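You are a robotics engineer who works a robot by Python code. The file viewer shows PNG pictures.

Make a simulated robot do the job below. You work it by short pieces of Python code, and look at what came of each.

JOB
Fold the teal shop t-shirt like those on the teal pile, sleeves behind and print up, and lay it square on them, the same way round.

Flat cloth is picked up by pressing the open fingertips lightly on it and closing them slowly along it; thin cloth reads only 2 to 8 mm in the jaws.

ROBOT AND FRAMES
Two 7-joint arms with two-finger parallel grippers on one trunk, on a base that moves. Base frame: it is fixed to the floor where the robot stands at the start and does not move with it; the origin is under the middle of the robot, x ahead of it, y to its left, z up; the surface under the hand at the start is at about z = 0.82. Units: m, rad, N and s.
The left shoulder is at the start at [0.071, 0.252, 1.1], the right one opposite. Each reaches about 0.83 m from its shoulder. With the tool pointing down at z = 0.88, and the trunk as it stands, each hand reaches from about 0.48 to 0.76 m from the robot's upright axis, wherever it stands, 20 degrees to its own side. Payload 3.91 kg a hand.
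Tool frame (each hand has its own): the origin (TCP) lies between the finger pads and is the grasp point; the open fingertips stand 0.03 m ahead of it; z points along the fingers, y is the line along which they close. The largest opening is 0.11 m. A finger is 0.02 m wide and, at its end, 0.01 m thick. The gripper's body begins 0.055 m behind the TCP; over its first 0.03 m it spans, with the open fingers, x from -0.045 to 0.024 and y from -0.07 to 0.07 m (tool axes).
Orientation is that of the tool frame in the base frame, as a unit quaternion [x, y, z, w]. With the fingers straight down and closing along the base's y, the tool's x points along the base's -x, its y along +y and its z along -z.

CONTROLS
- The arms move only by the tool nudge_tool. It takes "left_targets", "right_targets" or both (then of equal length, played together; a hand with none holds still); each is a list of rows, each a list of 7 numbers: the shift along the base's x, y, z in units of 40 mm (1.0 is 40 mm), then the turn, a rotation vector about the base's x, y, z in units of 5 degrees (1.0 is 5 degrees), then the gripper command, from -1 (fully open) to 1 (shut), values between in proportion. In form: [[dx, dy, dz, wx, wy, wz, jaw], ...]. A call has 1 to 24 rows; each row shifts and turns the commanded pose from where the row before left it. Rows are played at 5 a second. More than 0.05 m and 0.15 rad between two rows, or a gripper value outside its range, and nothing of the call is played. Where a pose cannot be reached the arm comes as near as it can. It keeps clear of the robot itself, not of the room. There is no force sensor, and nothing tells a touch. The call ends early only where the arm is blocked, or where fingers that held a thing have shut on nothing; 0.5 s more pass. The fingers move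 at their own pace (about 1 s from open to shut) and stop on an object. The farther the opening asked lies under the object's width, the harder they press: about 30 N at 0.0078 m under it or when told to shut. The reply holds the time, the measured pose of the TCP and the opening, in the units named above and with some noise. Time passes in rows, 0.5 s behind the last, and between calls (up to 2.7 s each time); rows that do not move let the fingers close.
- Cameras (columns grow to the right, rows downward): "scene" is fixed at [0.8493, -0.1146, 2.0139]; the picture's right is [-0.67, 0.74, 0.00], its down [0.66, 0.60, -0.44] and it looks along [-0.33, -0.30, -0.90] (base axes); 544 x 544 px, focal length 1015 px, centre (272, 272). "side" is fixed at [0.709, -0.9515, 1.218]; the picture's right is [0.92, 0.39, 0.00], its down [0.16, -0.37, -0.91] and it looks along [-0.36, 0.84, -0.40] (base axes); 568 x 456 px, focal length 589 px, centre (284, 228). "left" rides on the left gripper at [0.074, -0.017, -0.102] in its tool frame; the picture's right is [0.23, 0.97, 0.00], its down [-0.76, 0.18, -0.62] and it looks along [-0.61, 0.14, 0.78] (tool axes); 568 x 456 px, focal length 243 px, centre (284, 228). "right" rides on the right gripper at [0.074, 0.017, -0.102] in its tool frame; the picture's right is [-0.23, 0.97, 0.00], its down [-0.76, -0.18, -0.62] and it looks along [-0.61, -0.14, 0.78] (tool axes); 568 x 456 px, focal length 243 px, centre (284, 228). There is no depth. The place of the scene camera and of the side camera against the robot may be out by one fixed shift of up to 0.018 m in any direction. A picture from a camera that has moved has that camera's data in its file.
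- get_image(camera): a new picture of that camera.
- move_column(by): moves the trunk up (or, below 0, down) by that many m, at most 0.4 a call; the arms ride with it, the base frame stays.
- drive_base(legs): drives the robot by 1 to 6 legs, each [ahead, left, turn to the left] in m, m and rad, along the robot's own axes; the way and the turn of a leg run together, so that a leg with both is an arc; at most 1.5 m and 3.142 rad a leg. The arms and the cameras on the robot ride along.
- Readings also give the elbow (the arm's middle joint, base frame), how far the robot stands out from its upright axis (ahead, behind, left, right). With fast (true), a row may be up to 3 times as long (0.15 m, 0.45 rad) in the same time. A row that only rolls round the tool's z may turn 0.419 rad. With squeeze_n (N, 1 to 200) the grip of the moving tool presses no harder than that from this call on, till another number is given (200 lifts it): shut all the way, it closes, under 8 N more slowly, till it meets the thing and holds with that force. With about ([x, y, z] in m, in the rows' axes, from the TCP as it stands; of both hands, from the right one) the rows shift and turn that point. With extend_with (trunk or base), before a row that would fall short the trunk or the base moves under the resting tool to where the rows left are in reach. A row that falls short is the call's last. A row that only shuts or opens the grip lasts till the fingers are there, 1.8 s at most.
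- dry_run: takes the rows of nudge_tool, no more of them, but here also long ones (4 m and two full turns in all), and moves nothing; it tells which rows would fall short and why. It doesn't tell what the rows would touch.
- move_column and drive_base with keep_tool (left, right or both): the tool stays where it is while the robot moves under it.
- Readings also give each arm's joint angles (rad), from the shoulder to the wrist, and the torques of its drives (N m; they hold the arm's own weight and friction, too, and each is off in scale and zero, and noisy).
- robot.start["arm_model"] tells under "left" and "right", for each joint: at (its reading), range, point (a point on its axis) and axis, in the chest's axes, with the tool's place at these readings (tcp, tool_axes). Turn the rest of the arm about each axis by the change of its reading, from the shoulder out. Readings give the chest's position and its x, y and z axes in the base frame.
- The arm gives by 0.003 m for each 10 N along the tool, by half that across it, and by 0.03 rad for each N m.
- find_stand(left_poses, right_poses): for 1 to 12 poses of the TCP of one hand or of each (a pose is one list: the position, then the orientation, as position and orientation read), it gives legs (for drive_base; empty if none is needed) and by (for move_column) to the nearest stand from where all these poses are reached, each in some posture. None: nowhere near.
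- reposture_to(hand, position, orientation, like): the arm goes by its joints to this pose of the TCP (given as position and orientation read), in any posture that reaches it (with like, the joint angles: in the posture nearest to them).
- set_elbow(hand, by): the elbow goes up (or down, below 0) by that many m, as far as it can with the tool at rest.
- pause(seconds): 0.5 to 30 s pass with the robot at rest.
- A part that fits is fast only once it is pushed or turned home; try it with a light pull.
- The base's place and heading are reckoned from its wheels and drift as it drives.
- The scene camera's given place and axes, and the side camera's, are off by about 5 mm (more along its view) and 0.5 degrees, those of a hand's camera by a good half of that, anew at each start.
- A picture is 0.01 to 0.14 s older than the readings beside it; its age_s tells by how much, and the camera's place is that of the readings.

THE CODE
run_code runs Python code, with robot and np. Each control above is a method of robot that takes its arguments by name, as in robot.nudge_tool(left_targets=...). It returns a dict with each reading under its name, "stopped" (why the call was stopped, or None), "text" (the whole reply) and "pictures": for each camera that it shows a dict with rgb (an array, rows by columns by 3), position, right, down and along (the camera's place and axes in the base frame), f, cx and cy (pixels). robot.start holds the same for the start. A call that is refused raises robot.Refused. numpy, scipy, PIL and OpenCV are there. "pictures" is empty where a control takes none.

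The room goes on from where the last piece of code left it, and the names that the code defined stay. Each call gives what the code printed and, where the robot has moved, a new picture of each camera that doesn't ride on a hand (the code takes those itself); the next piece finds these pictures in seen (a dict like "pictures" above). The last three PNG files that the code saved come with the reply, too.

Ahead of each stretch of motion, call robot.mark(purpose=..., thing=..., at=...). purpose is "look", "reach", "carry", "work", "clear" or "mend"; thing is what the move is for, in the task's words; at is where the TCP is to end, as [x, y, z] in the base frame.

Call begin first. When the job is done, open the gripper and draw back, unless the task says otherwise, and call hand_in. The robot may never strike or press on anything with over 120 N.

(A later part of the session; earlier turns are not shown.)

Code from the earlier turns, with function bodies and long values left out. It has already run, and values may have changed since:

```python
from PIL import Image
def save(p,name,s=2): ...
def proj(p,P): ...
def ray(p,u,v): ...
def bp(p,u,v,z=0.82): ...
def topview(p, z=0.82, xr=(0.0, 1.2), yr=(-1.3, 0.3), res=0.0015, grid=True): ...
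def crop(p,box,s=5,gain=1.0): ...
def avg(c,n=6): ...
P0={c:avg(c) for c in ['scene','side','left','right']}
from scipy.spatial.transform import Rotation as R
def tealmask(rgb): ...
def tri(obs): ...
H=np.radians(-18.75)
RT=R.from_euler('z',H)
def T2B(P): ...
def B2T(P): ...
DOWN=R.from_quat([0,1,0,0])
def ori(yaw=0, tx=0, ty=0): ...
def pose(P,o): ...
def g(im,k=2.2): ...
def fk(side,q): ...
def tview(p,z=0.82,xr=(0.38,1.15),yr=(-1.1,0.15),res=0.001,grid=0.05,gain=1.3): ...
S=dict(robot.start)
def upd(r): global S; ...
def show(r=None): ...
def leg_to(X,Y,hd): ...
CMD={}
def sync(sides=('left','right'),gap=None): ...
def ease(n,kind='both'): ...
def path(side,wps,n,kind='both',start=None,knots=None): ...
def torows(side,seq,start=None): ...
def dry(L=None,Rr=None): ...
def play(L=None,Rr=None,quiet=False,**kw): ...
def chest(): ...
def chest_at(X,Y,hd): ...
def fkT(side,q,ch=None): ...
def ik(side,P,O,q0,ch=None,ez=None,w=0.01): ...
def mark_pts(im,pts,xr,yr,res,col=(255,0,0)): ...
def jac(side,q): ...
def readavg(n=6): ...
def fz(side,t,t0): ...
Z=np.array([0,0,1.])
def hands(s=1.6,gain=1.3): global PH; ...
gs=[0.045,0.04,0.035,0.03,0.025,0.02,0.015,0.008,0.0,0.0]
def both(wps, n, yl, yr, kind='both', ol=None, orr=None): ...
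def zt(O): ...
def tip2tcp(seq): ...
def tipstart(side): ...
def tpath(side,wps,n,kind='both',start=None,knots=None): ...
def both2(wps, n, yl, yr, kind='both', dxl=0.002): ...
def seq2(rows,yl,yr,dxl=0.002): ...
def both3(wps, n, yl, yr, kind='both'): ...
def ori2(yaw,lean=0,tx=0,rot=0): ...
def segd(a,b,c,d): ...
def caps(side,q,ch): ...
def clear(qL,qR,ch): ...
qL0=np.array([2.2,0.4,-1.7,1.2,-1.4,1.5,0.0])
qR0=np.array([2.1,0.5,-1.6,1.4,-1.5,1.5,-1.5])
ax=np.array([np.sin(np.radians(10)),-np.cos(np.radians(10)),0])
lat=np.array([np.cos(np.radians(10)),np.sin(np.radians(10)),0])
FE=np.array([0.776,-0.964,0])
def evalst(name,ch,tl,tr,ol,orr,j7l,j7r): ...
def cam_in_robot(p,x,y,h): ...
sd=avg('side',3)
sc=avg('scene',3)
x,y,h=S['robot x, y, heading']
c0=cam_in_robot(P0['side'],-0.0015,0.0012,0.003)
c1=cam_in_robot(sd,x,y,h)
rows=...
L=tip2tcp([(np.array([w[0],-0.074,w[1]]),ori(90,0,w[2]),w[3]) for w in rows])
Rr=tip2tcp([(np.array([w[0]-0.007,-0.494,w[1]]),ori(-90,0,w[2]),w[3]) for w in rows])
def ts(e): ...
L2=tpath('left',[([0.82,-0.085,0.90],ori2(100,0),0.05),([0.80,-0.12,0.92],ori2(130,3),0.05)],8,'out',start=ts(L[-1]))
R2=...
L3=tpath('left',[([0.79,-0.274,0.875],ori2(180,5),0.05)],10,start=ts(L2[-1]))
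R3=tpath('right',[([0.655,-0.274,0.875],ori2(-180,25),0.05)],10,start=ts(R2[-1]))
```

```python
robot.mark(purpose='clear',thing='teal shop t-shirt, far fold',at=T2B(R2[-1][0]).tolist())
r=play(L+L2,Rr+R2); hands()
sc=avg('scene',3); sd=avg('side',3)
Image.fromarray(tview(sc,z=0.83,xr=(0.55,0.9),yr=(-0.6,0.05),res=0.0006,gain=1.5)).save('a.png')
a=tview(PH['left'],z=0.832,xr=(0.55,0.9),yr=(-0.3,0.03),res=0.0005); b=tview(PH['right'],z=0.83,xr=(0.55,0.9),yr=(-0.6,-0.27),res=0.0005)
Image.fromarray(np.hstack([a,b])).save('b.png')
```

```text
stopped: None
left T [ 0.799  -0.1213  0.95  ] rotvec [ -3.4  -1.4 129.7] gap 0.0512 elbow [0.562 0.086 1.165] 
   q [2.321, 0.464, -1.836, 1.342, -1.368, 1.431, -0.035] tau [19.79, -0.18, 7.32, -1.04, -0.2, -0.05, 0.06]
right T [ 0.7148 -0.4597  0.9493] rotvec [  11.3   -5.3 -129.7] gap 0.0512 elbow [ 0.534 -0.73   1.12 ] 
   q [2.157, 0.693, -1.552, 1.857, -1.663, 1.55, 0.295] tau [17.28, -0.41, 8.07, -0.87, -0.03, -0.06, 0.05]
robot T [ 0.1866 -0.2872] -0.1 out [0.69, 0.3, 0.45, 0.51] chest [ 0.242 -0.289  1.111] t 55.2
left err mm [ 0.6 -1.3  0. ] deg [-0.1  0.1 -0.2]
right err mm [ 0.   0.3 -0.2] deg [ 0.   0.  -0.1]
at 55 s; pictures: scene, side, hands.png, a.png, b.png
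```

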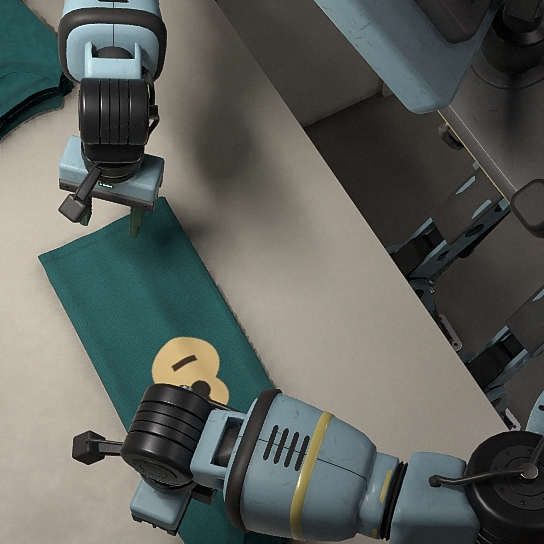

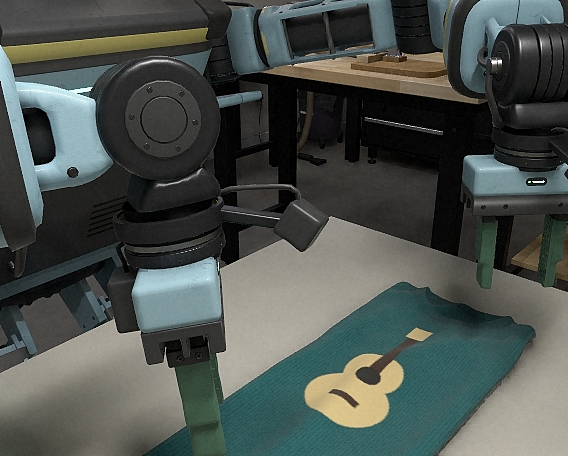

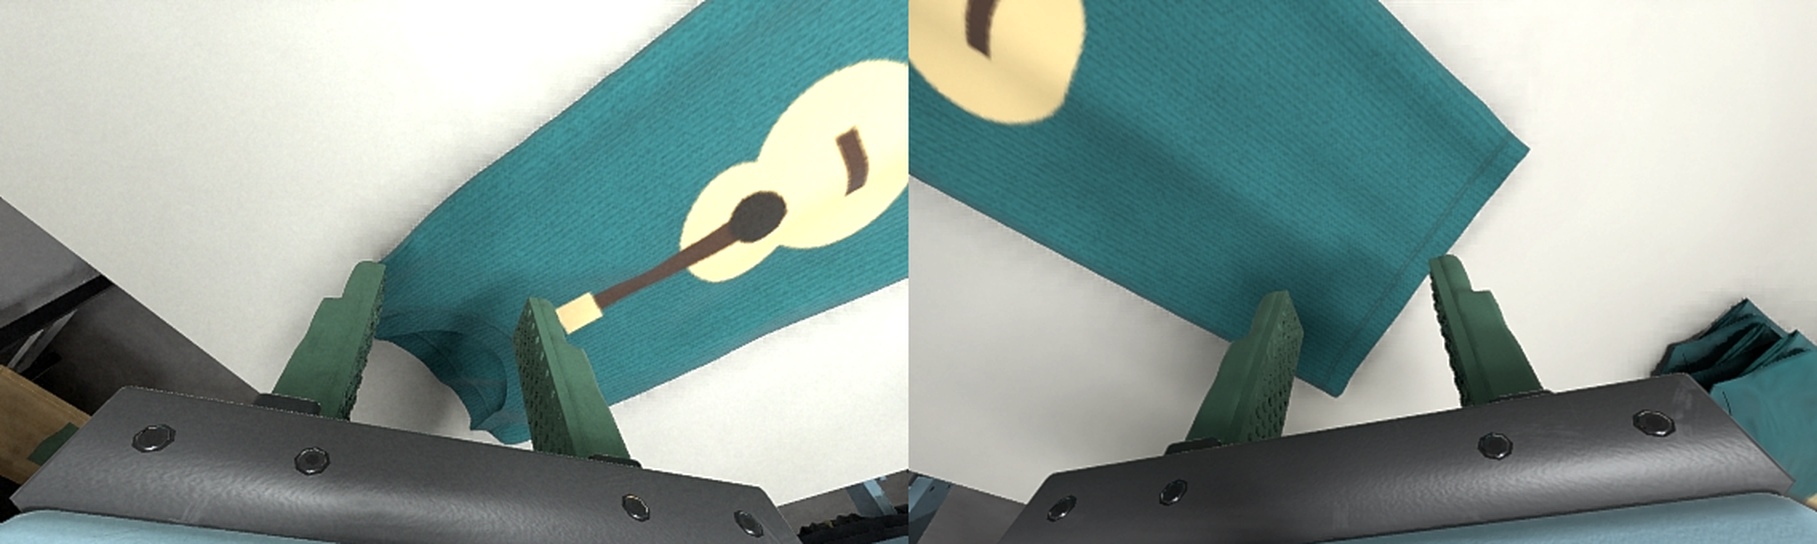

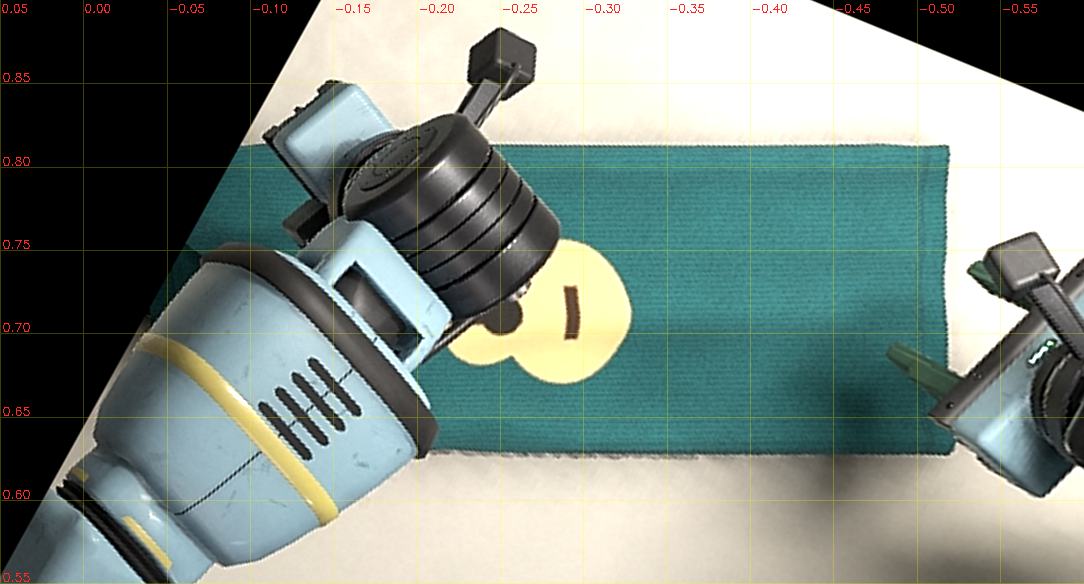

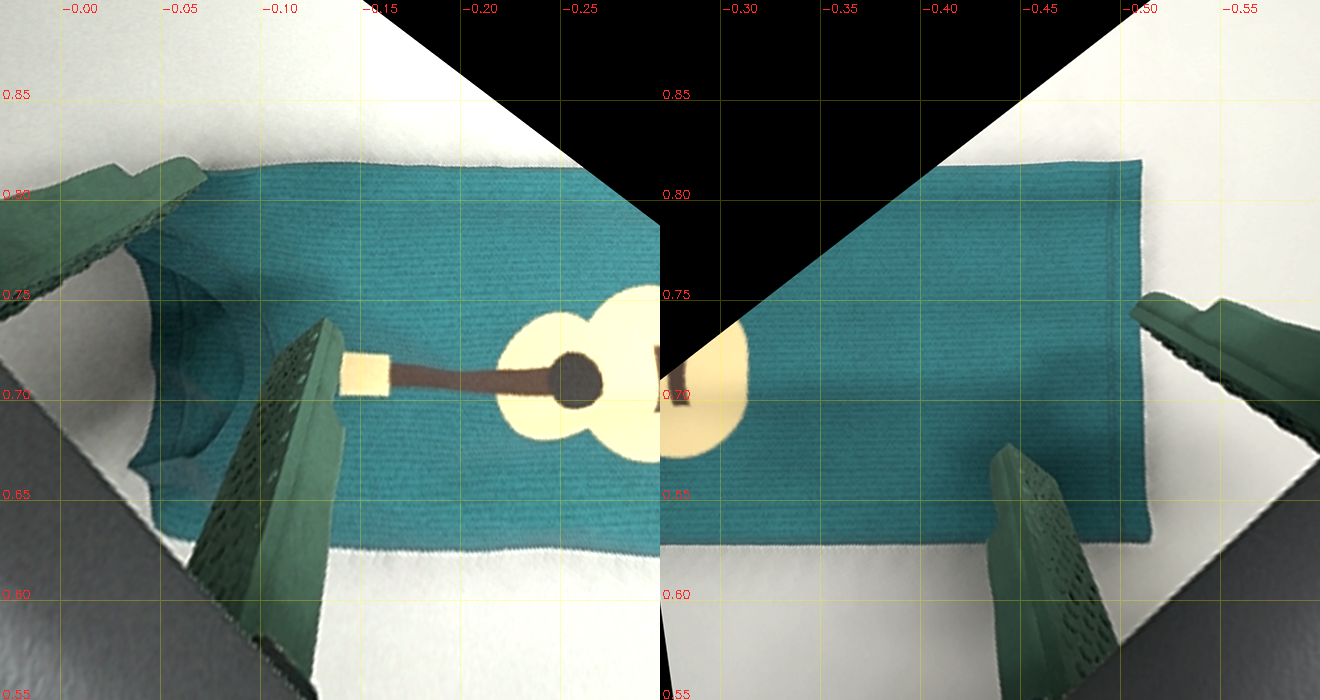

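```python
OL2,OR2=ori2(180,3),ori2(-180,25)
L=tpath('left',[([0.793,-0.22,0.905],ori2(165,3),0.05),([0.793,-0.274,0.862],OL2,0.05)],12)
Rr=tpath('right',[([0.665,-0.34,0.905],ori2(-165,21),0.05),([0.653,-0.274,0.862],OR2,0.05)],12)
d=dry(L,Rr)
if 'every row' in d['text']:
    robot.mark(purpose='reach',thing='teal shop t-shirt, middle of the strip',at=T2B(Rr[-1][0]).tolist())
    r=play(L,Rr); hands()
    a=tview(PH['left'],z=0.834,xr=(0.58,0.9),yr=(-0.42,-0.12),res=0.0005); b=tview(PH['right'],z=0.834,xr=(0.58,0.9),yr=(-0.42,-0.12),res=0.0005)
    Image.fromarray(np.hstack([a,b])).save('b.png')
```

```text
left_targets 12 max step 0.018 max turn 0.108
right_targets 12 max step 0.024 max turn 0.116
every row is in reach
stopped: None
left T [ 0.7917 -0.2749  0.8924] rotvec [ -4.5  -0.2 179.9] gap 0.0512 elbow [ 0.59  -0.04   1.138] 
   q [2.239, 0.073, -1.895, 1.112, -1.34, 1.333, 0.991] tau [19.64, 1.29, 6.25, -2.2, -0.05, -0.11, -0.11]
right T [ 0.6408 -0.2742  0.8887] rotvec [ 3.880e+01 -1.000e-01 -1.756e+02] gap 0.0512 elbow [ 0.591 -0.581  1.077] 
   q [2.032, 0.211, -1.63, 1.969, -2.079, 1.613, 1.763] tau [16.04, -0.38, 7.94, 0.73, -0.43, 0.08, 0.05]
robot T [ 0.1866 -0.2872] -0.1 out [0.7, 0.3, 0.33, 0.35] chest [ 0.242 -0.289  1.109] t 58.1
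left err mm [ 0.3 -0.9  0.4] deg [ 0.2  0.1 -0. ]
right err mm [ 0.5 -0.2 -0.5] deg [-0.1  0.1  0.1]
at 58 s; pictures: scene, side, hands.png, b.png
```

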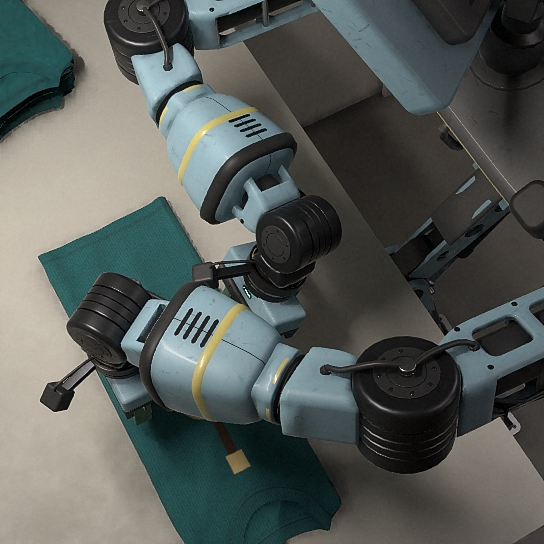

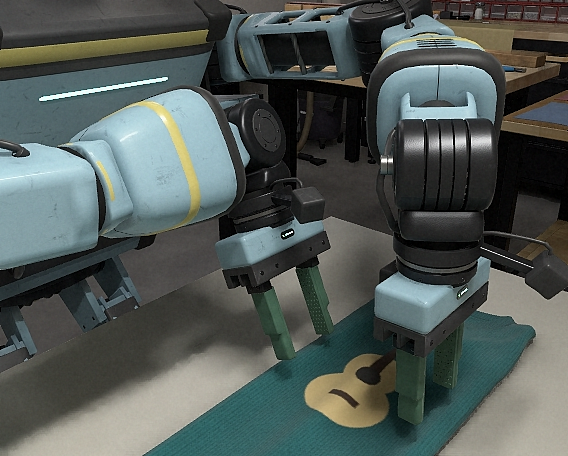

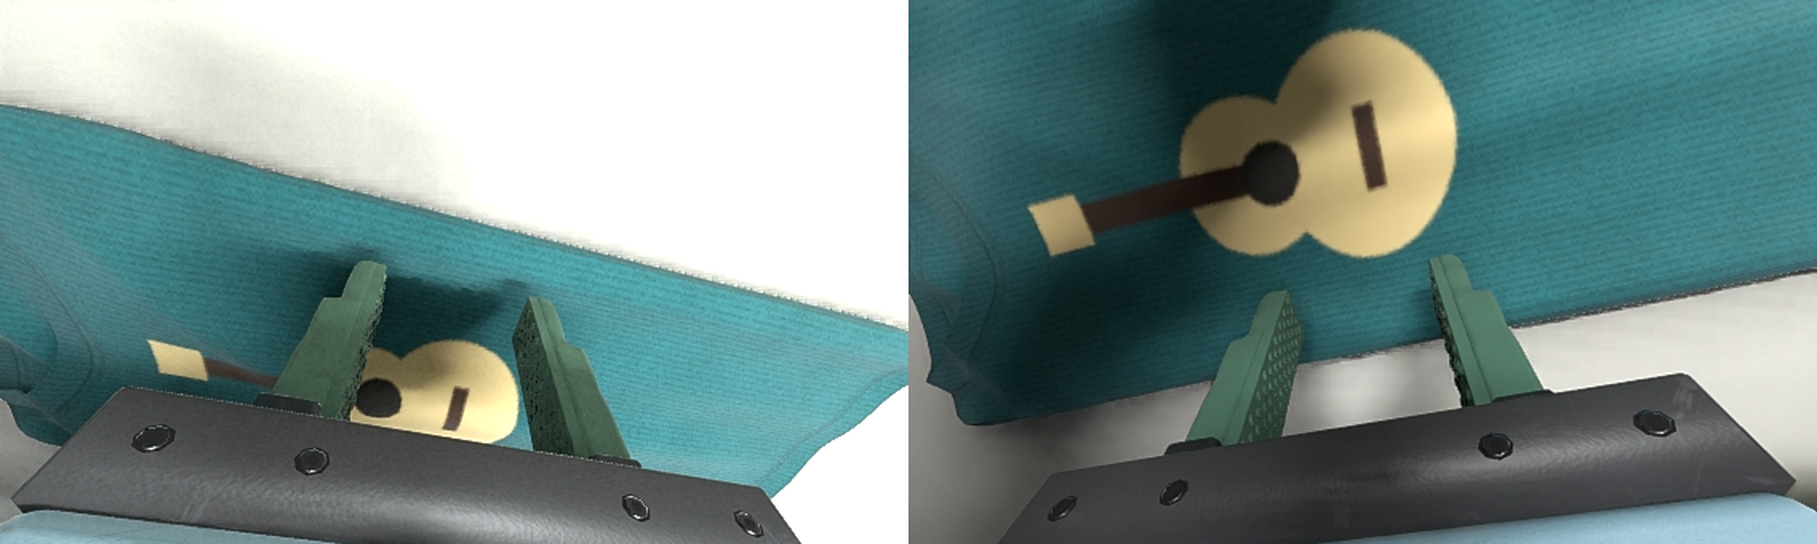

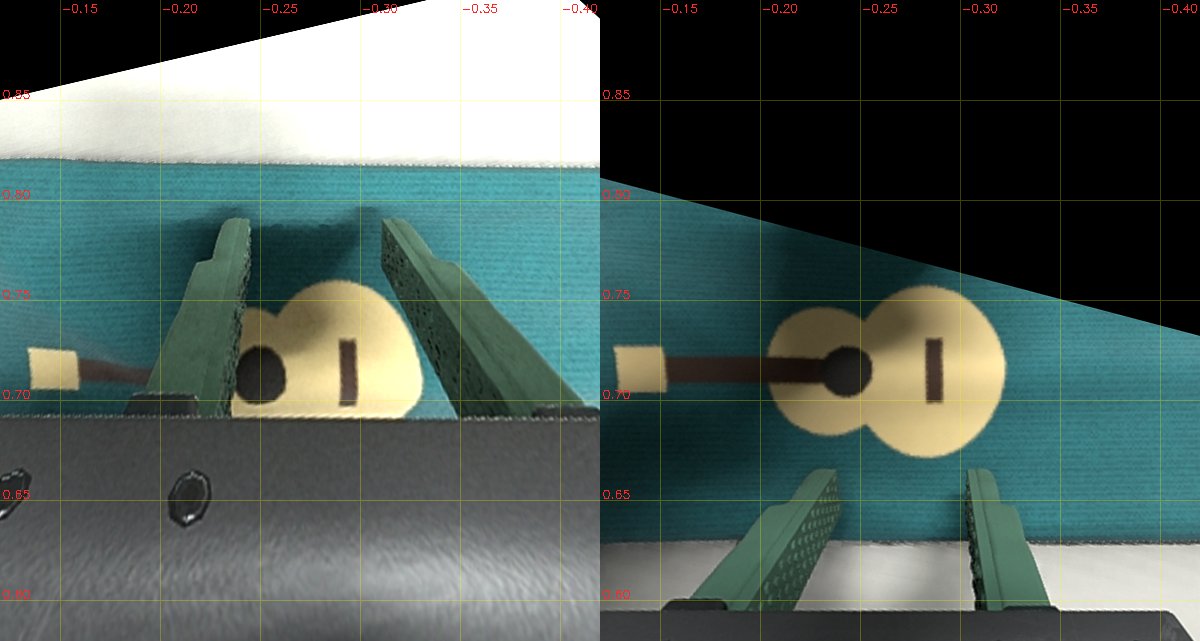

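```python
TL=np.array([0.794,-0.275,0.8245]); TR=np.array([0.657,-0.2685,0.828])
L=tpath('left',[(TL+Z*0.018,OL2,0.05),(TL,OL2,0.05)],6,'out'); Rr=tpath('right',[(TR+Z*0.018,OR2,0.05),(TR,OR2,0.05)],6,'out')
robot.mark(purpose='reach',thing='teal shop t-shirt, middle of the strip',at=T2B(Rr[-1][0]).tolist())
r=play(L,Rr)
ez=[B2T(S[s+'_position'])[2]-CMD[s][0][2] for s in('left','right')]; print(ez)
if min(ez)>0.0014 and max(ez)<0.005:
    robot.mark(purpose='work',thing='teal shop t-shirt, pinch the half-way line',at=T2B(Rr[-1][0]).tolist())
    r=play([(L[-1][0],OL2,x) for x in gs],[(Rr[-1][0],OR2,x) for x in gs])
hands()
```

```text
stopped: None
left T [ 0.7922 -0.2763  0.8566] rotvec [-4.700e+00 -1.000e-01  1.798e+02] gap 0.0496 elbow [ 0.592 -0.044  1.118] 
   q [2.178, 0.061, -1.918, 1.089, -1.374, 1.283, 0.99] tau [18.5, 0.81, 5.34, -1.51, -0.09, -0.09, 0.02]
right T [ 0.6447 -0.2686  0.8572] rotvec [-39.   -0.2 175.7] gap 0.05 elbow [ 0.589 -0.575  1.058] 
   q [1.977, 0.194, -1.677, 1.927, -2.15, 1.571, 1.765] tau [14.83, -0.5, 6.33, 1.12, 0.07, -0.13, 0.1]
robot T [ 0.1866 -0.2872] -0.1 out [0.7, 0.3, 0.32, 0.35] chest [ 0.241 -0.29   1.109] t 59.8
left err mm [-0.3 -1.3  2.1] deg [ 0.  -0.  -0.1]
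right err mm [ 0.3 -0.1  2. ] deg [ 0.1 -0.1  0. ]
[np.float64(0.002141113957362828), np.float64(0.00201076638890052)]
stopped: None
left T [ 0.7926 -0.2766  0.8576] rotvec [-5.100e+00  1.000e-01  1.798e+02] gap 0.0084 elbow [ 0.592 -0.044  1.118] 
   q [2.18, 0.061, -1.916, 1.089, -1.375, 1.283, 0.99] tau [17.75, 0.93, 4.67, -1.46, -0.16, 0.04, -0.02]
right T [ 0.6445 -0.2688  0.8574] rotvec [-3.950e+01 -1.000e-01  1.754e+02] gap 0.007 elbow [ 0.589 -0.575  1.058] 
   q [1.976, 0.192, -1.677, 1.93, -2.157, 1.574, 1.773] tau [14.76, -0.38, 6.46, 0.71, -0.05, 0.01, 0.03]
robot T [ 0.1866 -0.2872] -0.1 out [0.7, 0.3, 0.32, 0.35] chest [ 0.241 -0.29   1.109] t 68.5
left err mm [ 0.1 -1.6  3.1] deg [-0.1 -0.2 -0.1]
right err mm [ 0.2 -0.3  2.2] deg [ 0.  -0.4 -0.2]
at 69 s; pictures: scene, side, hands.png
```

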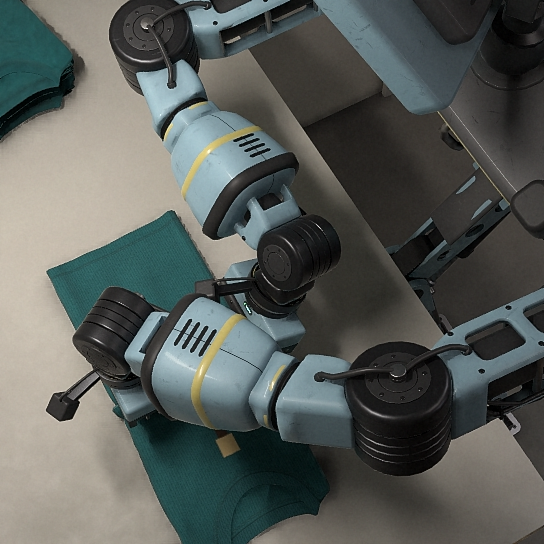

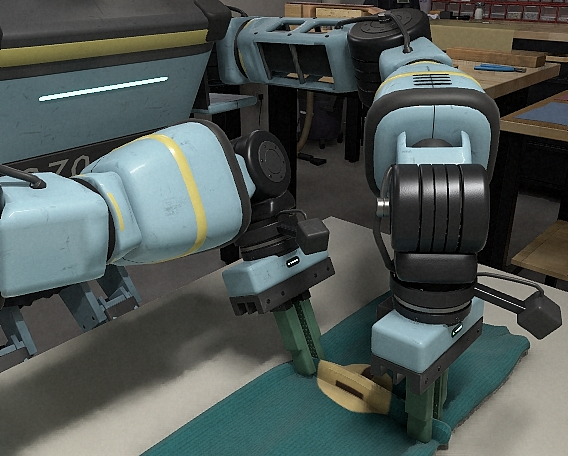

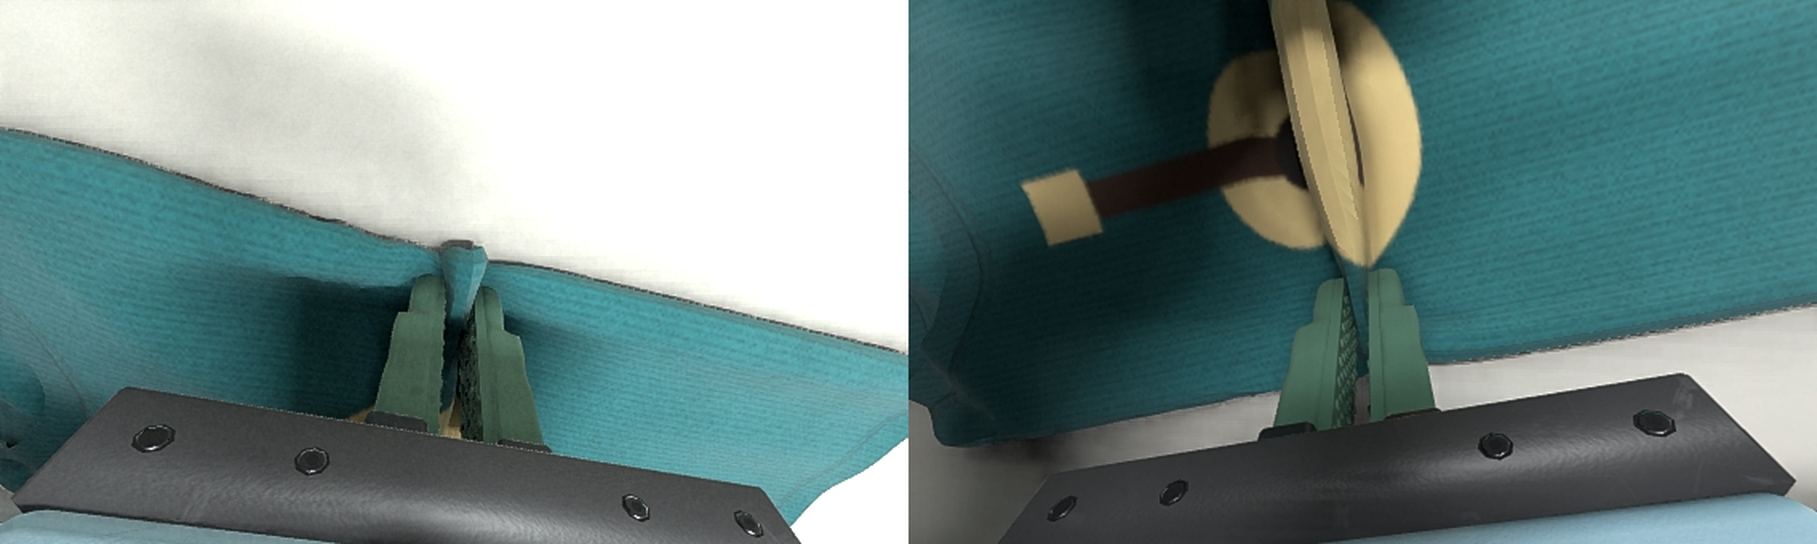

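```python
L=tpath('left',[([0.795,-0.275,0.87],OL2,0),([0.788,-0.272,1.065],OL2,0)],18); Rr=tpath('right',[([0.655,-0.2685,0.8735],OR2,0),([0.647,-0.2655,1.0685],OR2,0)],18)
d=dry(L,Rr)
if 'every row' in d['text']:
    robot.mark(purpose='work',thing='teal shop t-shirt, fold in half',at=T2B(Rr[-1][0]).tolist())
    r=play(L,Rr); hands()
    sd=avg('side',2); crop(sd,(200,60,568,456),2.5,1.6).save('a.png')
```

```text
left_targets 18 max step 0.018 max turn 0.0
right_targets 18 max step 0.018 max turn 0.0
every row is in reach
stopped: None
left T [ 0.7859 -0.2734  1.0946] rotvec [ -4.9  -0.3 179.7] gap 0.0084 elbow [ 0.564 -0.054  1.234] 
   q [2.515, 0.033, -1.751, 0.939, -1.176, 1.663, 0.883] tau [18.93, 2.99, 5.51, -3.86, -0.19, -0.19, 0.0]
right T [ 0.635  -0.2658  1.0951] rotvec [-3.890e+01  1.000e-01  1.756e+02] gap 0.007 elbow [ 0.571 -0.57   1.22 ] 
   q [2.442, 0.176, -1.407, 1.834, -1.613, 1.738, 1.653] tau [15.75, 1.31, 7.67, -2.05, -0.38, -0.06, 0.05]
robot T [ 0.1866 -0.2872] -0.1 out [0.69, 0.3, 0.31, 0.34] chest [ 0.241 -0.289  1.11 ] t 72.7
left err mm [-0.5 -1.4 -0.4] deg [ 0.1 -0.2 -0.2]
right err mm [ 0.7 -0.3 -0.6] deg [-0.   0.1 -0.1]
at 74 s; pictures: scene, side, hands.png, a.png
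```

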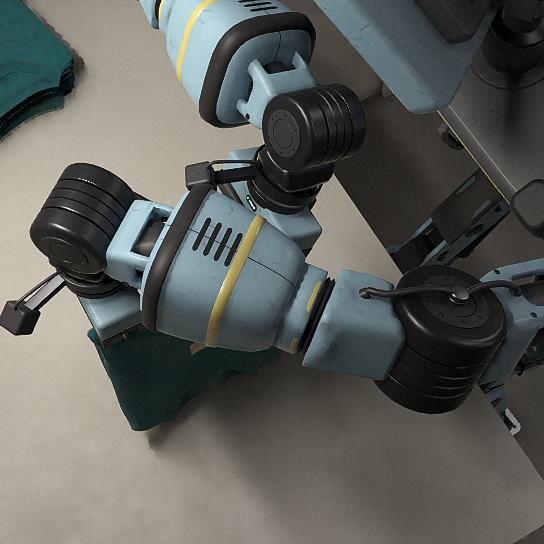

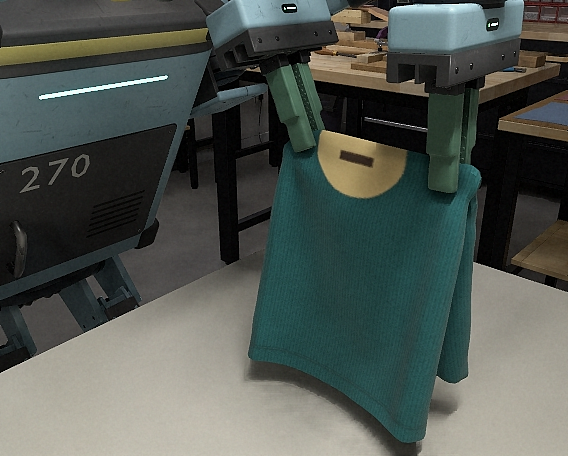

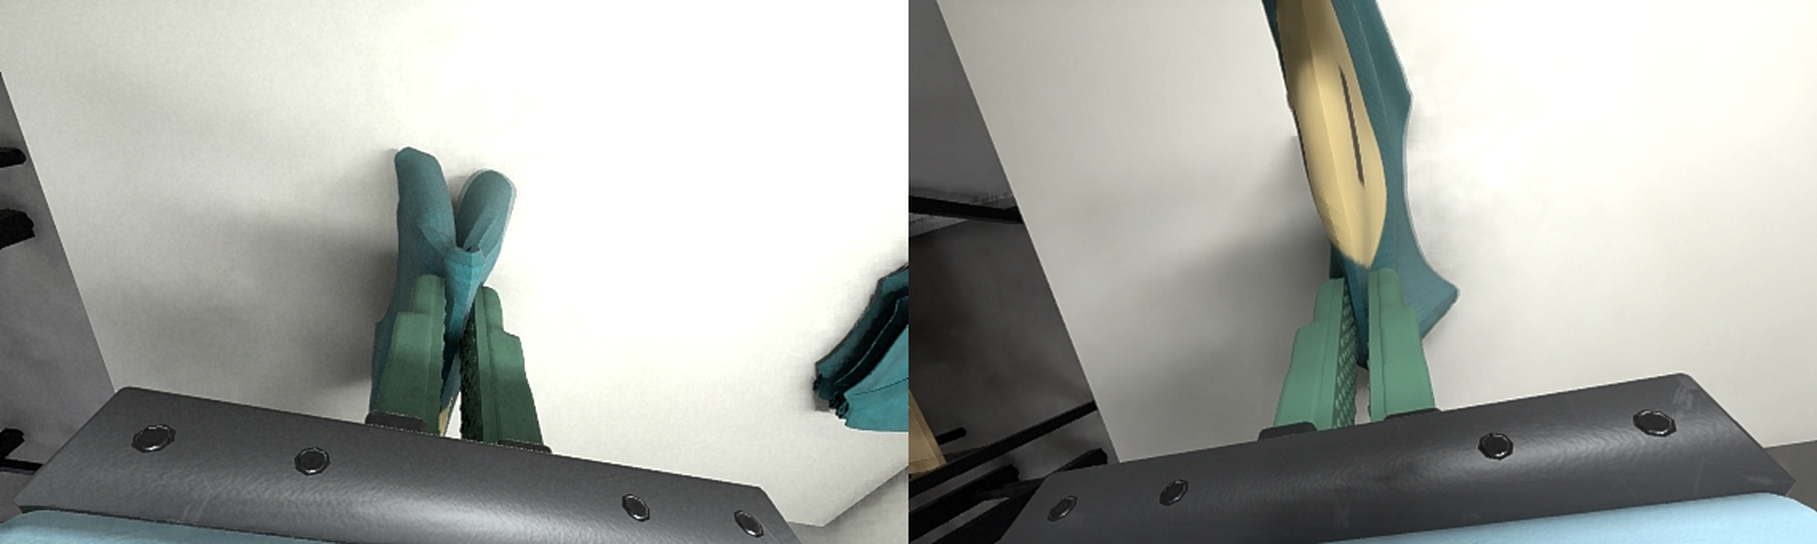

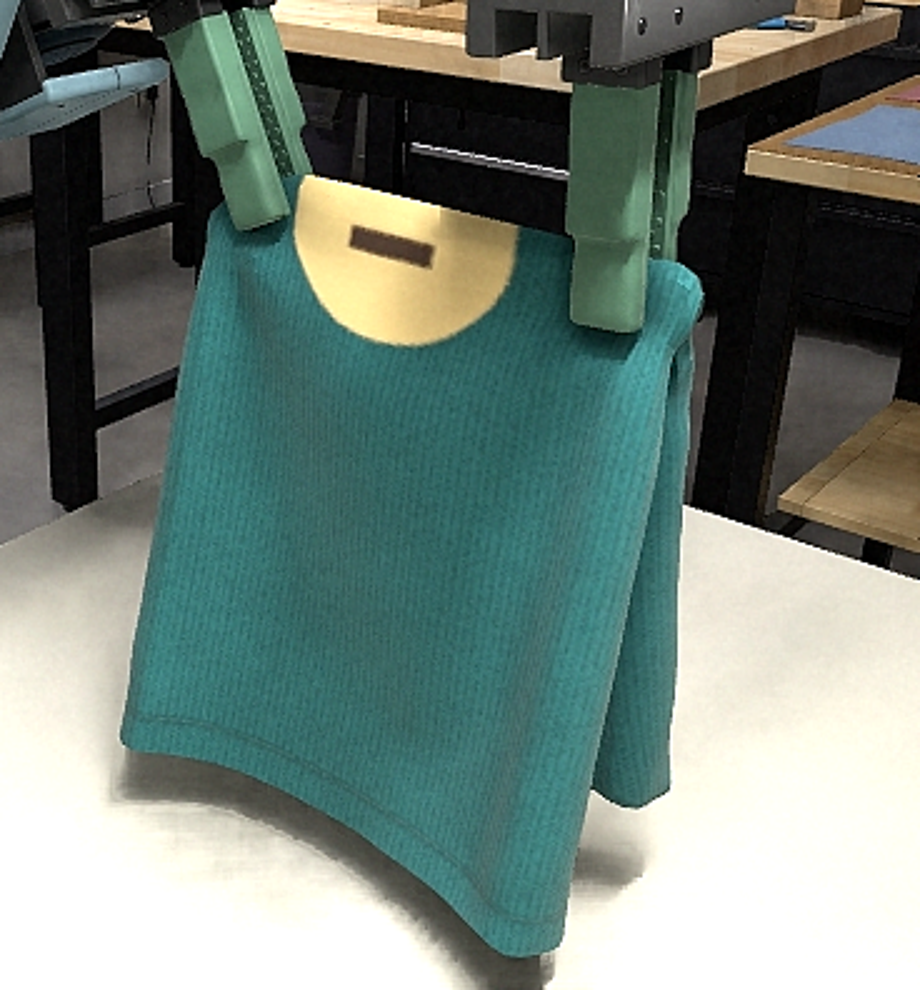

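```python
CC=np.array([0.7365,-0.722,0]); HS=0.0705
qL0=np.array(S['left_joint angles']); qR0=np.array(S['right_joint angles'])
def pair(c,rot,tx=0):
    l=np.array([np.cos(np.radians(rot)),np.sin(np.radians(rot)),0])
    return (np.array(c)+l*HS,ori2(180,3,tx,rot)),(np.array(c)-l*HS+Z*0.0035,ori2(180,25,tx,rot))
def ev(name,ch,c,rot,tx=0):
    (tl,ol),(tr,orr)=pair(c,rot,tx)
    qa,ea,aa,pa=ik('left',tl-0.03*zt(ol),ol,qL0,ch); qb,eb,ab,pb=ik('right',tr-0.03*zt(orr),orr,qR0,ch)
    print(name,'L',qa.round(2),'%.3f'%ea,'R',qb.round(2),'%.3f'%eb,'elbR',pb[3].round(2),'clear %.3f wallY %.3f'%clear(qa,qb,ch))
for st in[(0.21,-0.44,-54),(0.20,-0.455,-52),(0.22,-0.44,-52)]:
    ch=chest_at(*st); print(st)
    ev(' pre ',ch,CC-ax*0.05+Z*1.075,10)
    ev(' mid ',ch,CC+ax*0.08+Z*1.02,10,-5)
    ev(' end ',ch,CC+ax*0.212+Z*0.905,10,-20)
    # same relative pose, from the present stand
    c=CC-ax*0.05-[st[0],st[1],0]; rel=R.from_euler('z',-np.radians(st[2])).apply(c); print(' rel',rel.round(3))
```

```text
(0.21, -0.44, -54)
 pre  L [ 2.75  0.89 -1.93  1.58 -1.22  1.75  1.75] 0.000 R [ 2.34 -0.2  -1.29  1.27 -1.57  1.46  0.4 ] 0.000 elbR [ 0.31 -0.84  1.19] clear 0.031 wallY -0.910
 mid  L [ 2.54  0.6  -1.94  1.19 -1.25  1.53  1.65] 0.000 R [ 2.24 -0.11 -1.39  1.11 -1.63  1.36  0.1 ] 0.000 elbR [ 0.29 -0.87  1.16] clear 0.031 wallY -0.940
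 end  L [ 2.22  0.36 -1.89  0.79 -1.32  1.12  1.53] 0.000 R [ 2.11 -0.1  -1.64  0.89 -1.8   1.06 -0.13] 0.000 elbR [ 0.29 -0.88  1.11] clear 0.031 wallY -0.991
 rel [0.493 0.282 0.   ]
(0.2, -0.455, -52)
 pre  L [ 2.74  0.88 -1.93  1.55 -1.22  1.74  1.71] 0.000 R [ 2.34 -0.21 -1.3   1.27 -1.58  1.46  0.44] 0.000 elbR [ 0.31 -0.85  1.19] clear 0.031 wallY -0.920
 mid  L [ 2.53  0.58 -1.93  1.16 -1.25  1.53  1.61] 0.000 R [ 2.25 -0.1  -1.4   1.13 -1.64  1.36  0.15] 0.000 elbR [ 0.29 -0.88  1.16] clear 0.031 wallY -0.954
 end  L [ 2.22  0.34 -1.88  0.76 -1.31  1.12  1.48] 0.000 R [ 2.12 -0.08 -1.65  0.94 -1.82  1.06 -0.06] 0.000 elbR [ 0.29 -0.89  1.11] clear 0.031 wallY -0.991
 rel [0.497 0.282 0.   ]
(0.22, -0.44, -52)
 pre  L [ 2.75  0.83 -1.94  1.57 -1.2   1.72  1.76] 0.000 R [ 2.33 -0.13 -1.29  1.37 -1.58  1.47  0.46] 0.000 elbR [ 0.32 -0.86  1.19] clear 0.031 wallY -0.926
 mid  L [ 2.53  0.54 -1.93  1.17 -1.24  1.52  1.66] 0.000 R [ 2.24 -0.02 -1.4   1.23 -1.64  1.37  0.16] 0.000 elbR [ 0.29 -0.89  1.16] clear 0.031 wallY -0.959
 end  L [ 2.22  0.3  -1.88  0.75 -1.32  1.12  1.53] 0.000 R [ 2.13  0.01 -1.66  1.04 -1.82  1.06 -0.04] 0.000 elbR [ 0.29 -0.9   1.11] clear 0.031 wallY -0.991
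 rel [0.496 0.257 0.   ]
at 74 s; pictures: none, as the robot has not moved
```

```python
ST=(0.21,-0.44,-54)
x,y,h=S['robot x, y, heading']; rb=B2T([x,y,0]); hd=np.degrees(h-H)
rel=R.from_euler('z',-np.radians(ST[2])).apply(CC-ax*0.075-[ST[0],ST[1],0])
cE=rb+R.from_euler('z',np.radians(hd)).apply(rel)+Z*1.075; rotE=10-ST[2]+hd
tl0,_,_=tipstart('left'); tr0,_,_=tipstart('right'); c0=(tl0+tr0)/2; c0[2]=tl0[2]
print(c0,cE,rotE)
n=22; L=[];Rr=[]
for s in ease(n):
    (tl,ol),(tr,orr)=pair(c0+(cE-c0)*s,rotE*s)
    off=np.array([0,0.00325,0])
    L.append((tl-off,ol,0)); Rr.append((tr+off,orr,0))
L=tip2tcp(L);Rr=tip2tcp(Rr)
d=dry(L,Rr)
if 'every row' in d['text']:
    robot.mark(purpose='carry',thing='teal shop t-shirt, to the teal pile',at=T2B(Rr[-1][0]).tolist())
    r=play(L,Rr)
    print(leg_to(*ST))
```

```text
[ 0.7175  -0.26875  1.065  ] [0.65732121 0.00508956 1.075     ] 63.89968854019592
left_targets 22 max step 0.022 max turn 0.069
right_targets 22 max step 0.012 max turn 0.069
right hand would fall short: row 20, 21, 22 (row 20: the arm would meet the robot's body; short by 0.004 m and 0.017 rad; the last pose is in reach with the trunk moved by 0.1 m; with extend_with the robot looks for a place from which the rows are in reach)
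at 74 s; pictures: scene, side
```

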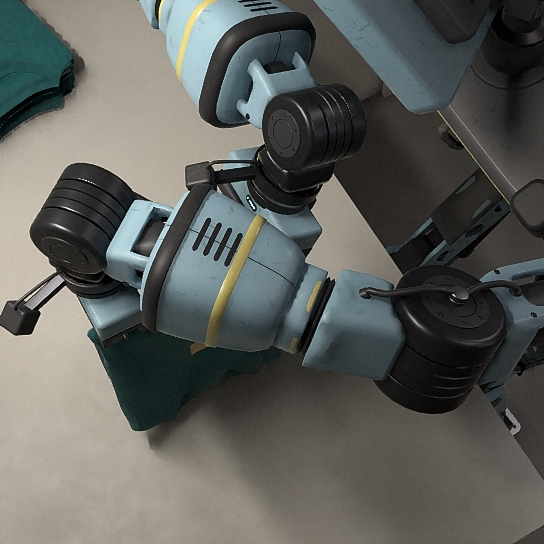

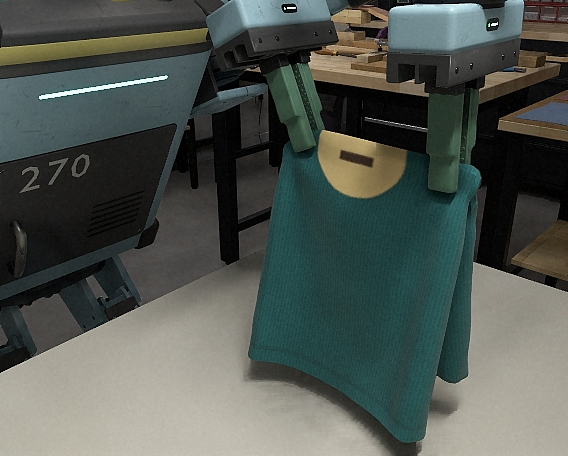

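```python
def relseq(ST,poses):
    x,y,h=S['robot x, y, heading']; rb=B2T([x,y,0]); hd=np.degrees(h-H); L=[];Rr=[]
    for c,rot,tx in poses:
        cc=rb+R.from_euler('z',np.radians(hd-ST[2])).apply(np.array(c)-[ST[0],ST[1],0])
        (tl,ol),(tr,orr)=pair(cc,rot-ST[2]+hd,tx); L.append((tl,ol,0)); Rr.append((tr,orr,0))
    return tip2tcp(L),tip2tcp(Rr)
for ST in[(0.21,-0.44,-54),(0.22,-0.44,-52),(0.235,-0.42,-52),(0.24,-0.41,-53),(0.24,-0.43,-50),(0.245,-0.40,-54)]:
    poses=[(CC-ax*0.07+Z*1.075,10,0),(CC+ax*0.0+Z*1.06,10,0),(CC+ax*0.08+Z*1.02,10,-5),(CC+ax*0.15+Z*0.96,10,-12),(CC+ax*0.215+Z*0.905,10,-20),(CC+ax*0.225+Z*0.885,10,-25),(CC+ax*0.20+Z*0.95,10,-20)]
    L,Rr=relseq(ST,poses)
    r=robot.dry_run(left_targets=torows('left',L),right_targets=torows('right',Rr)); print(ST,r['text'])
    ev('   end ',chest_at(*ST),CC+ax*0.215+Z*0.905,10,-20)
```

```text
(0.21, -0.44, -54) right hand would fall short: row 1 (row 1: the arm would meet the robot's body; short by 0.008 m and 0.035 rad; the last pose is in reach with the trunk moved by 0.1 m; with extend_with the robot looks for a place from which the rows are in reach)
   end  L [ 2.22  0.35 -1.89  0.76 -1.32  1.12  1.51] 0.000 R [ 2.11 -0.1  -1.63  0.87 -1.8   1.05 -0.14] 0.000 elbR [ 0.29 -0.87  1.11] clear 0.031 wallY -0.994
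(0.22, -0.44, -52) every row is in reach
   end  L [ 2.21  0.28 -1.88  0.72 -1.31  1.13  1.51] 0.000 R [ 2.13  0.01 -1.66  1.02 -1.82  1.06 -0.05] 0.000 elbR [ 0.29 -0.9   1.11] clear 0.031 wallY -0.994
(0.235, -0.42, -52) every row is in reach
   end  L [ 2.2   0.19 -1.88  0.62 -1.3   1.14  1.49] 0.000 R [ 2.12  0.07 -1.65  1.06 -1.82  1.06 -0.08] 0.000 elbR [ 0.29 -0.89  1.11] clear 0.031 wallY -0.994
(0.24, -0.41, -53) every row is in reach
   end  L [ 2.19  0.19 -1.88  0.6  -1.3   1.14  1.5 ] 0.000 R [ 2.12  0.05 -1.64  1.02 -1.81  1.05 -0.12] 0.000 elbR [ 0.29 -0.88  1.11] clear 0.031 wallY -0.994
(0.24, -0.43, -50) every row is in reach
   end  L [ 2.2   0.17 -1.88  0.65 -1.3   1.14  1.51] 0.000 R [ 2.14  0.14 -1.67  1.18 -1.84  1.07  0.01] 0.000 elbR [ 0.29 -0.91  1.11] clear 0.031 wallY -0.994
(0.245, -0.4, -54) every row is in reach
   end  L [ 2.19  0.18 -1.88  0.57 -1.3   1.15  1.5 ] 0.000 R [ 2.11  0.04 -1.63  0.99 -1.8   1.05 -0.17] 0.000 elbR [ 0.29 -0.87  1.11] clear 0.031 wallY -0.994
at 74 s; pictures: scene, side
```

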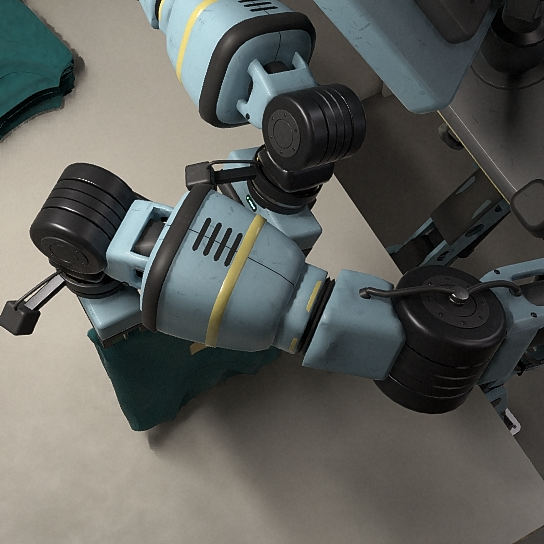

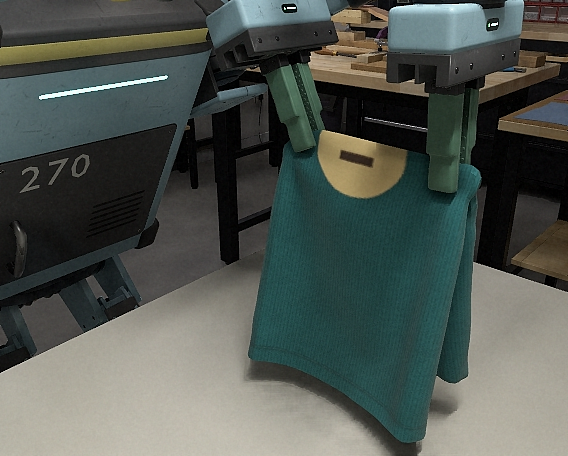

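```python
ST=(0.225,-0.428,-52.5)
rel=R.from_euler('z',-np.radians(ST[2])).apply(CC-ax*0.07-[ST[0],ST[1],0])
cE=rb+R.from_euler('z',np.radians(hd)).apply(rel)+Z*1.075; rotE=10-ST[2]+hd
n=22; L=[];Rr=[]
for s in ease(n):
    (tl,ol),(tr,orr)=pair(c0+(cE-c0)*s,rotE*s)
    off=np.array([0,0.00325,0])
    L.append((tl-off,ol,0)); Rr.append((tr+off,orr,0))
L=tip2tcp(L);Rr=tip2tcp(Rr)
d=dry(L,Rr)
if 'every row' in d['text']:
    robot.mark(purpose='carry',thing='teal shop t-shirt, to the teal pile',at=T2B(CC-ax*0.07-lat*0.083+Z*1.105).tolist())
    r=play(L,Rr)
    print(leg_to(*ST)); hands()
```

```text
left_targets 22 max step 0.02 max turn 0.068
right_targets 22 max step 0.01 max turn 0.068
every row is in reach
stopped: None
left T [0.7014 0.0273 1.1041] rotvec [   3.2    1.9 -117.7] gap 0.008 elbow [0.45  0.197 1.241] 
   q [2.763, 0.86, -1.941, 1.634, -1.19, 1.716, 1.798] tau [14.47, -4.07, 7.42, -2.81, -0.22, 0.05, -0.08]
right T [ 0.6319 -0.0997  1.1056] rotvec [  25.6   15.6 -115.4] gap 0.0068 elbow [ 0.573 -0.465  1.187] 
   q [2.334, -0.141, -1.29, 1.391, -1.578, 1.464, 0.489] tau [17.3, 2.87, 7.87, -0.83, -0.16, -0.35, 0.06]
robot T [ 0.1866 -0.2872] -0.1 out [0.57, 0.3, 0.56, 0.31] chest [ 0.241 -0.289  1.11 ] t 78.7
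left err mm [-0.1 -1.7 -0.9] deg [ 0.1 -0.1 -0.2]
right err mm [ 0.8 -0.4 -0.1] deg [0.1 0.  0. ]
[0.10028148661201541, -0.11315535765461854, -0.91454709204596]
at 79 s; pictures: scene, side, hands.png
```

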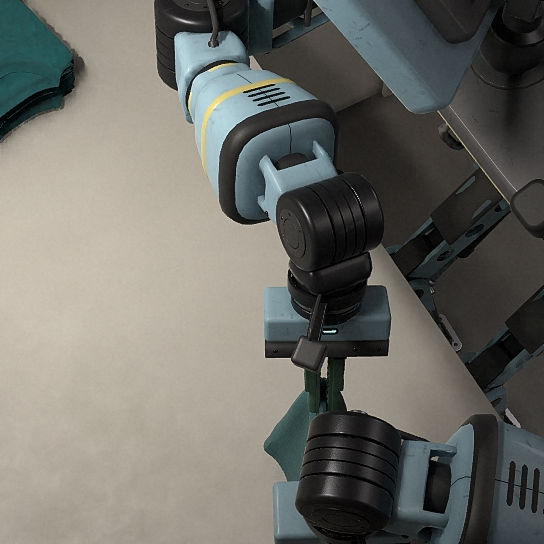

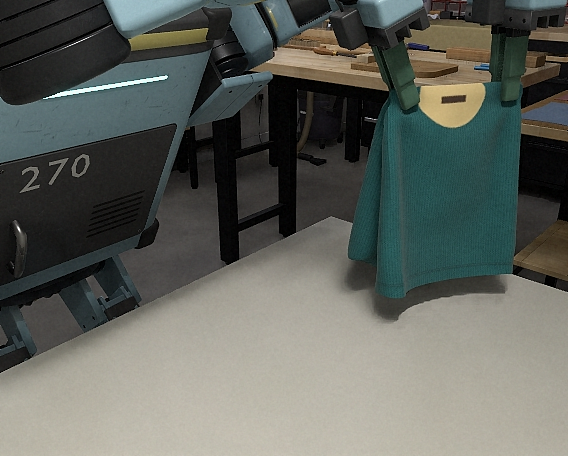

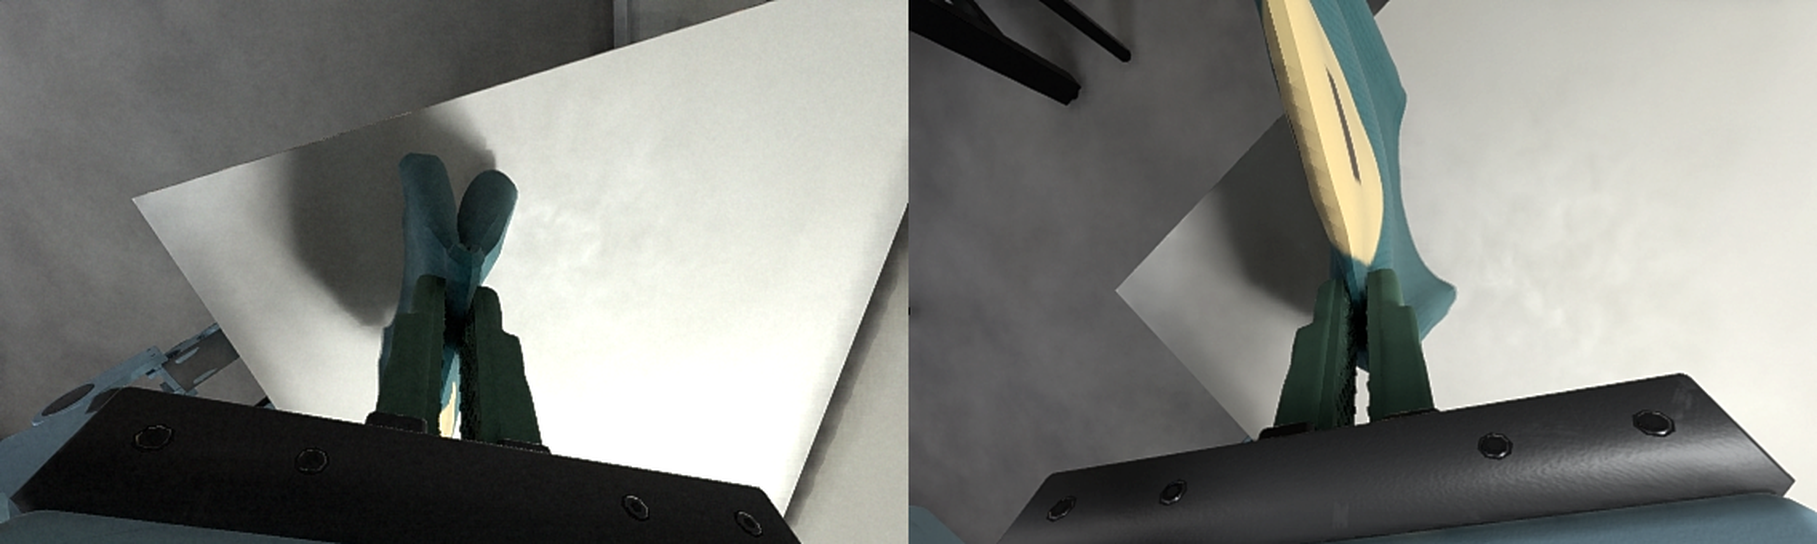

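```python
def ride(r0):
    # carry the commanded poses along with the base
    x0,y0,h0=r0; x1,y1,h1=S['robot x, y, heading']; Rz=R.from_euler('z',h1-h0)
    for s in CMD:
        p,o,g_=CMD[s]; CMD[s]=(B2T(Rz.apply(T2B(p)-[x0,y0,0])+[x1,y1,0]),Rz*o,g_)
r0=list(S['robot x, y, heading'])
r=upd(robot.drive_base(legs=[leg_to(*ST)])); ride(r0); show(r)
for s in CMD: print(s,'cmd',CMD[s][0].round(4),'tip',tipstart(s)[0].round(4))
hands()
a=tview(PH['left'],z=0.864,xr=(0.58,0.95),yr=(-1.05,-0.6),res=0.0006); b=tview(PH['right'],z=0.864,xr=(0.58,0.95),yr=(-1.05,-0.6),res=0.0006)
Image.fromarray(np.hstack([a,b])).save('b.png')
```

```text
stopped: None
left T [ 0.79   -0.6407  1.1038] rotvec [   4.6    0.4 -169.9] gap 0.008 elbow [ 0.771 -0.338  1.241] 
   q [2.763, 0.86, -1.941, 1.634, -1.19, 1.716, 1.799] tau [14.81, -4.22, 7.59, -2.72, -0.28, 0.11, -0.04]
right T [ 0.6471 -0.6634  1.1051] rotvec [  37.     3.3 -165.9] gap 0.0068 elbow [ 0.321 -0.84   1.187] 
   q [2.332, -0.141, -1.29, 1.391, -1.578, 1.464, 0.485] tau [17.17, 2.47, 7.79, -1.31, -0.15, -0.3, 0.16]
robot T [ 0.224  -0.4314] -52.01 out [0.57, 0.3, 0.56, 0.31] chest [ 0.258 -0.47   1.111] t 82.7
left cmd [ 0.7904 -0.6416  1.105 ] tip [ 0.792  -0.6414  1.075 ]
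right cmd [ 0.646  -0.6653  1.1057] tip [ 0.6584 -0.663   1.0785]
at 84 s; pictures: scene, side, hands.png, b.png
```

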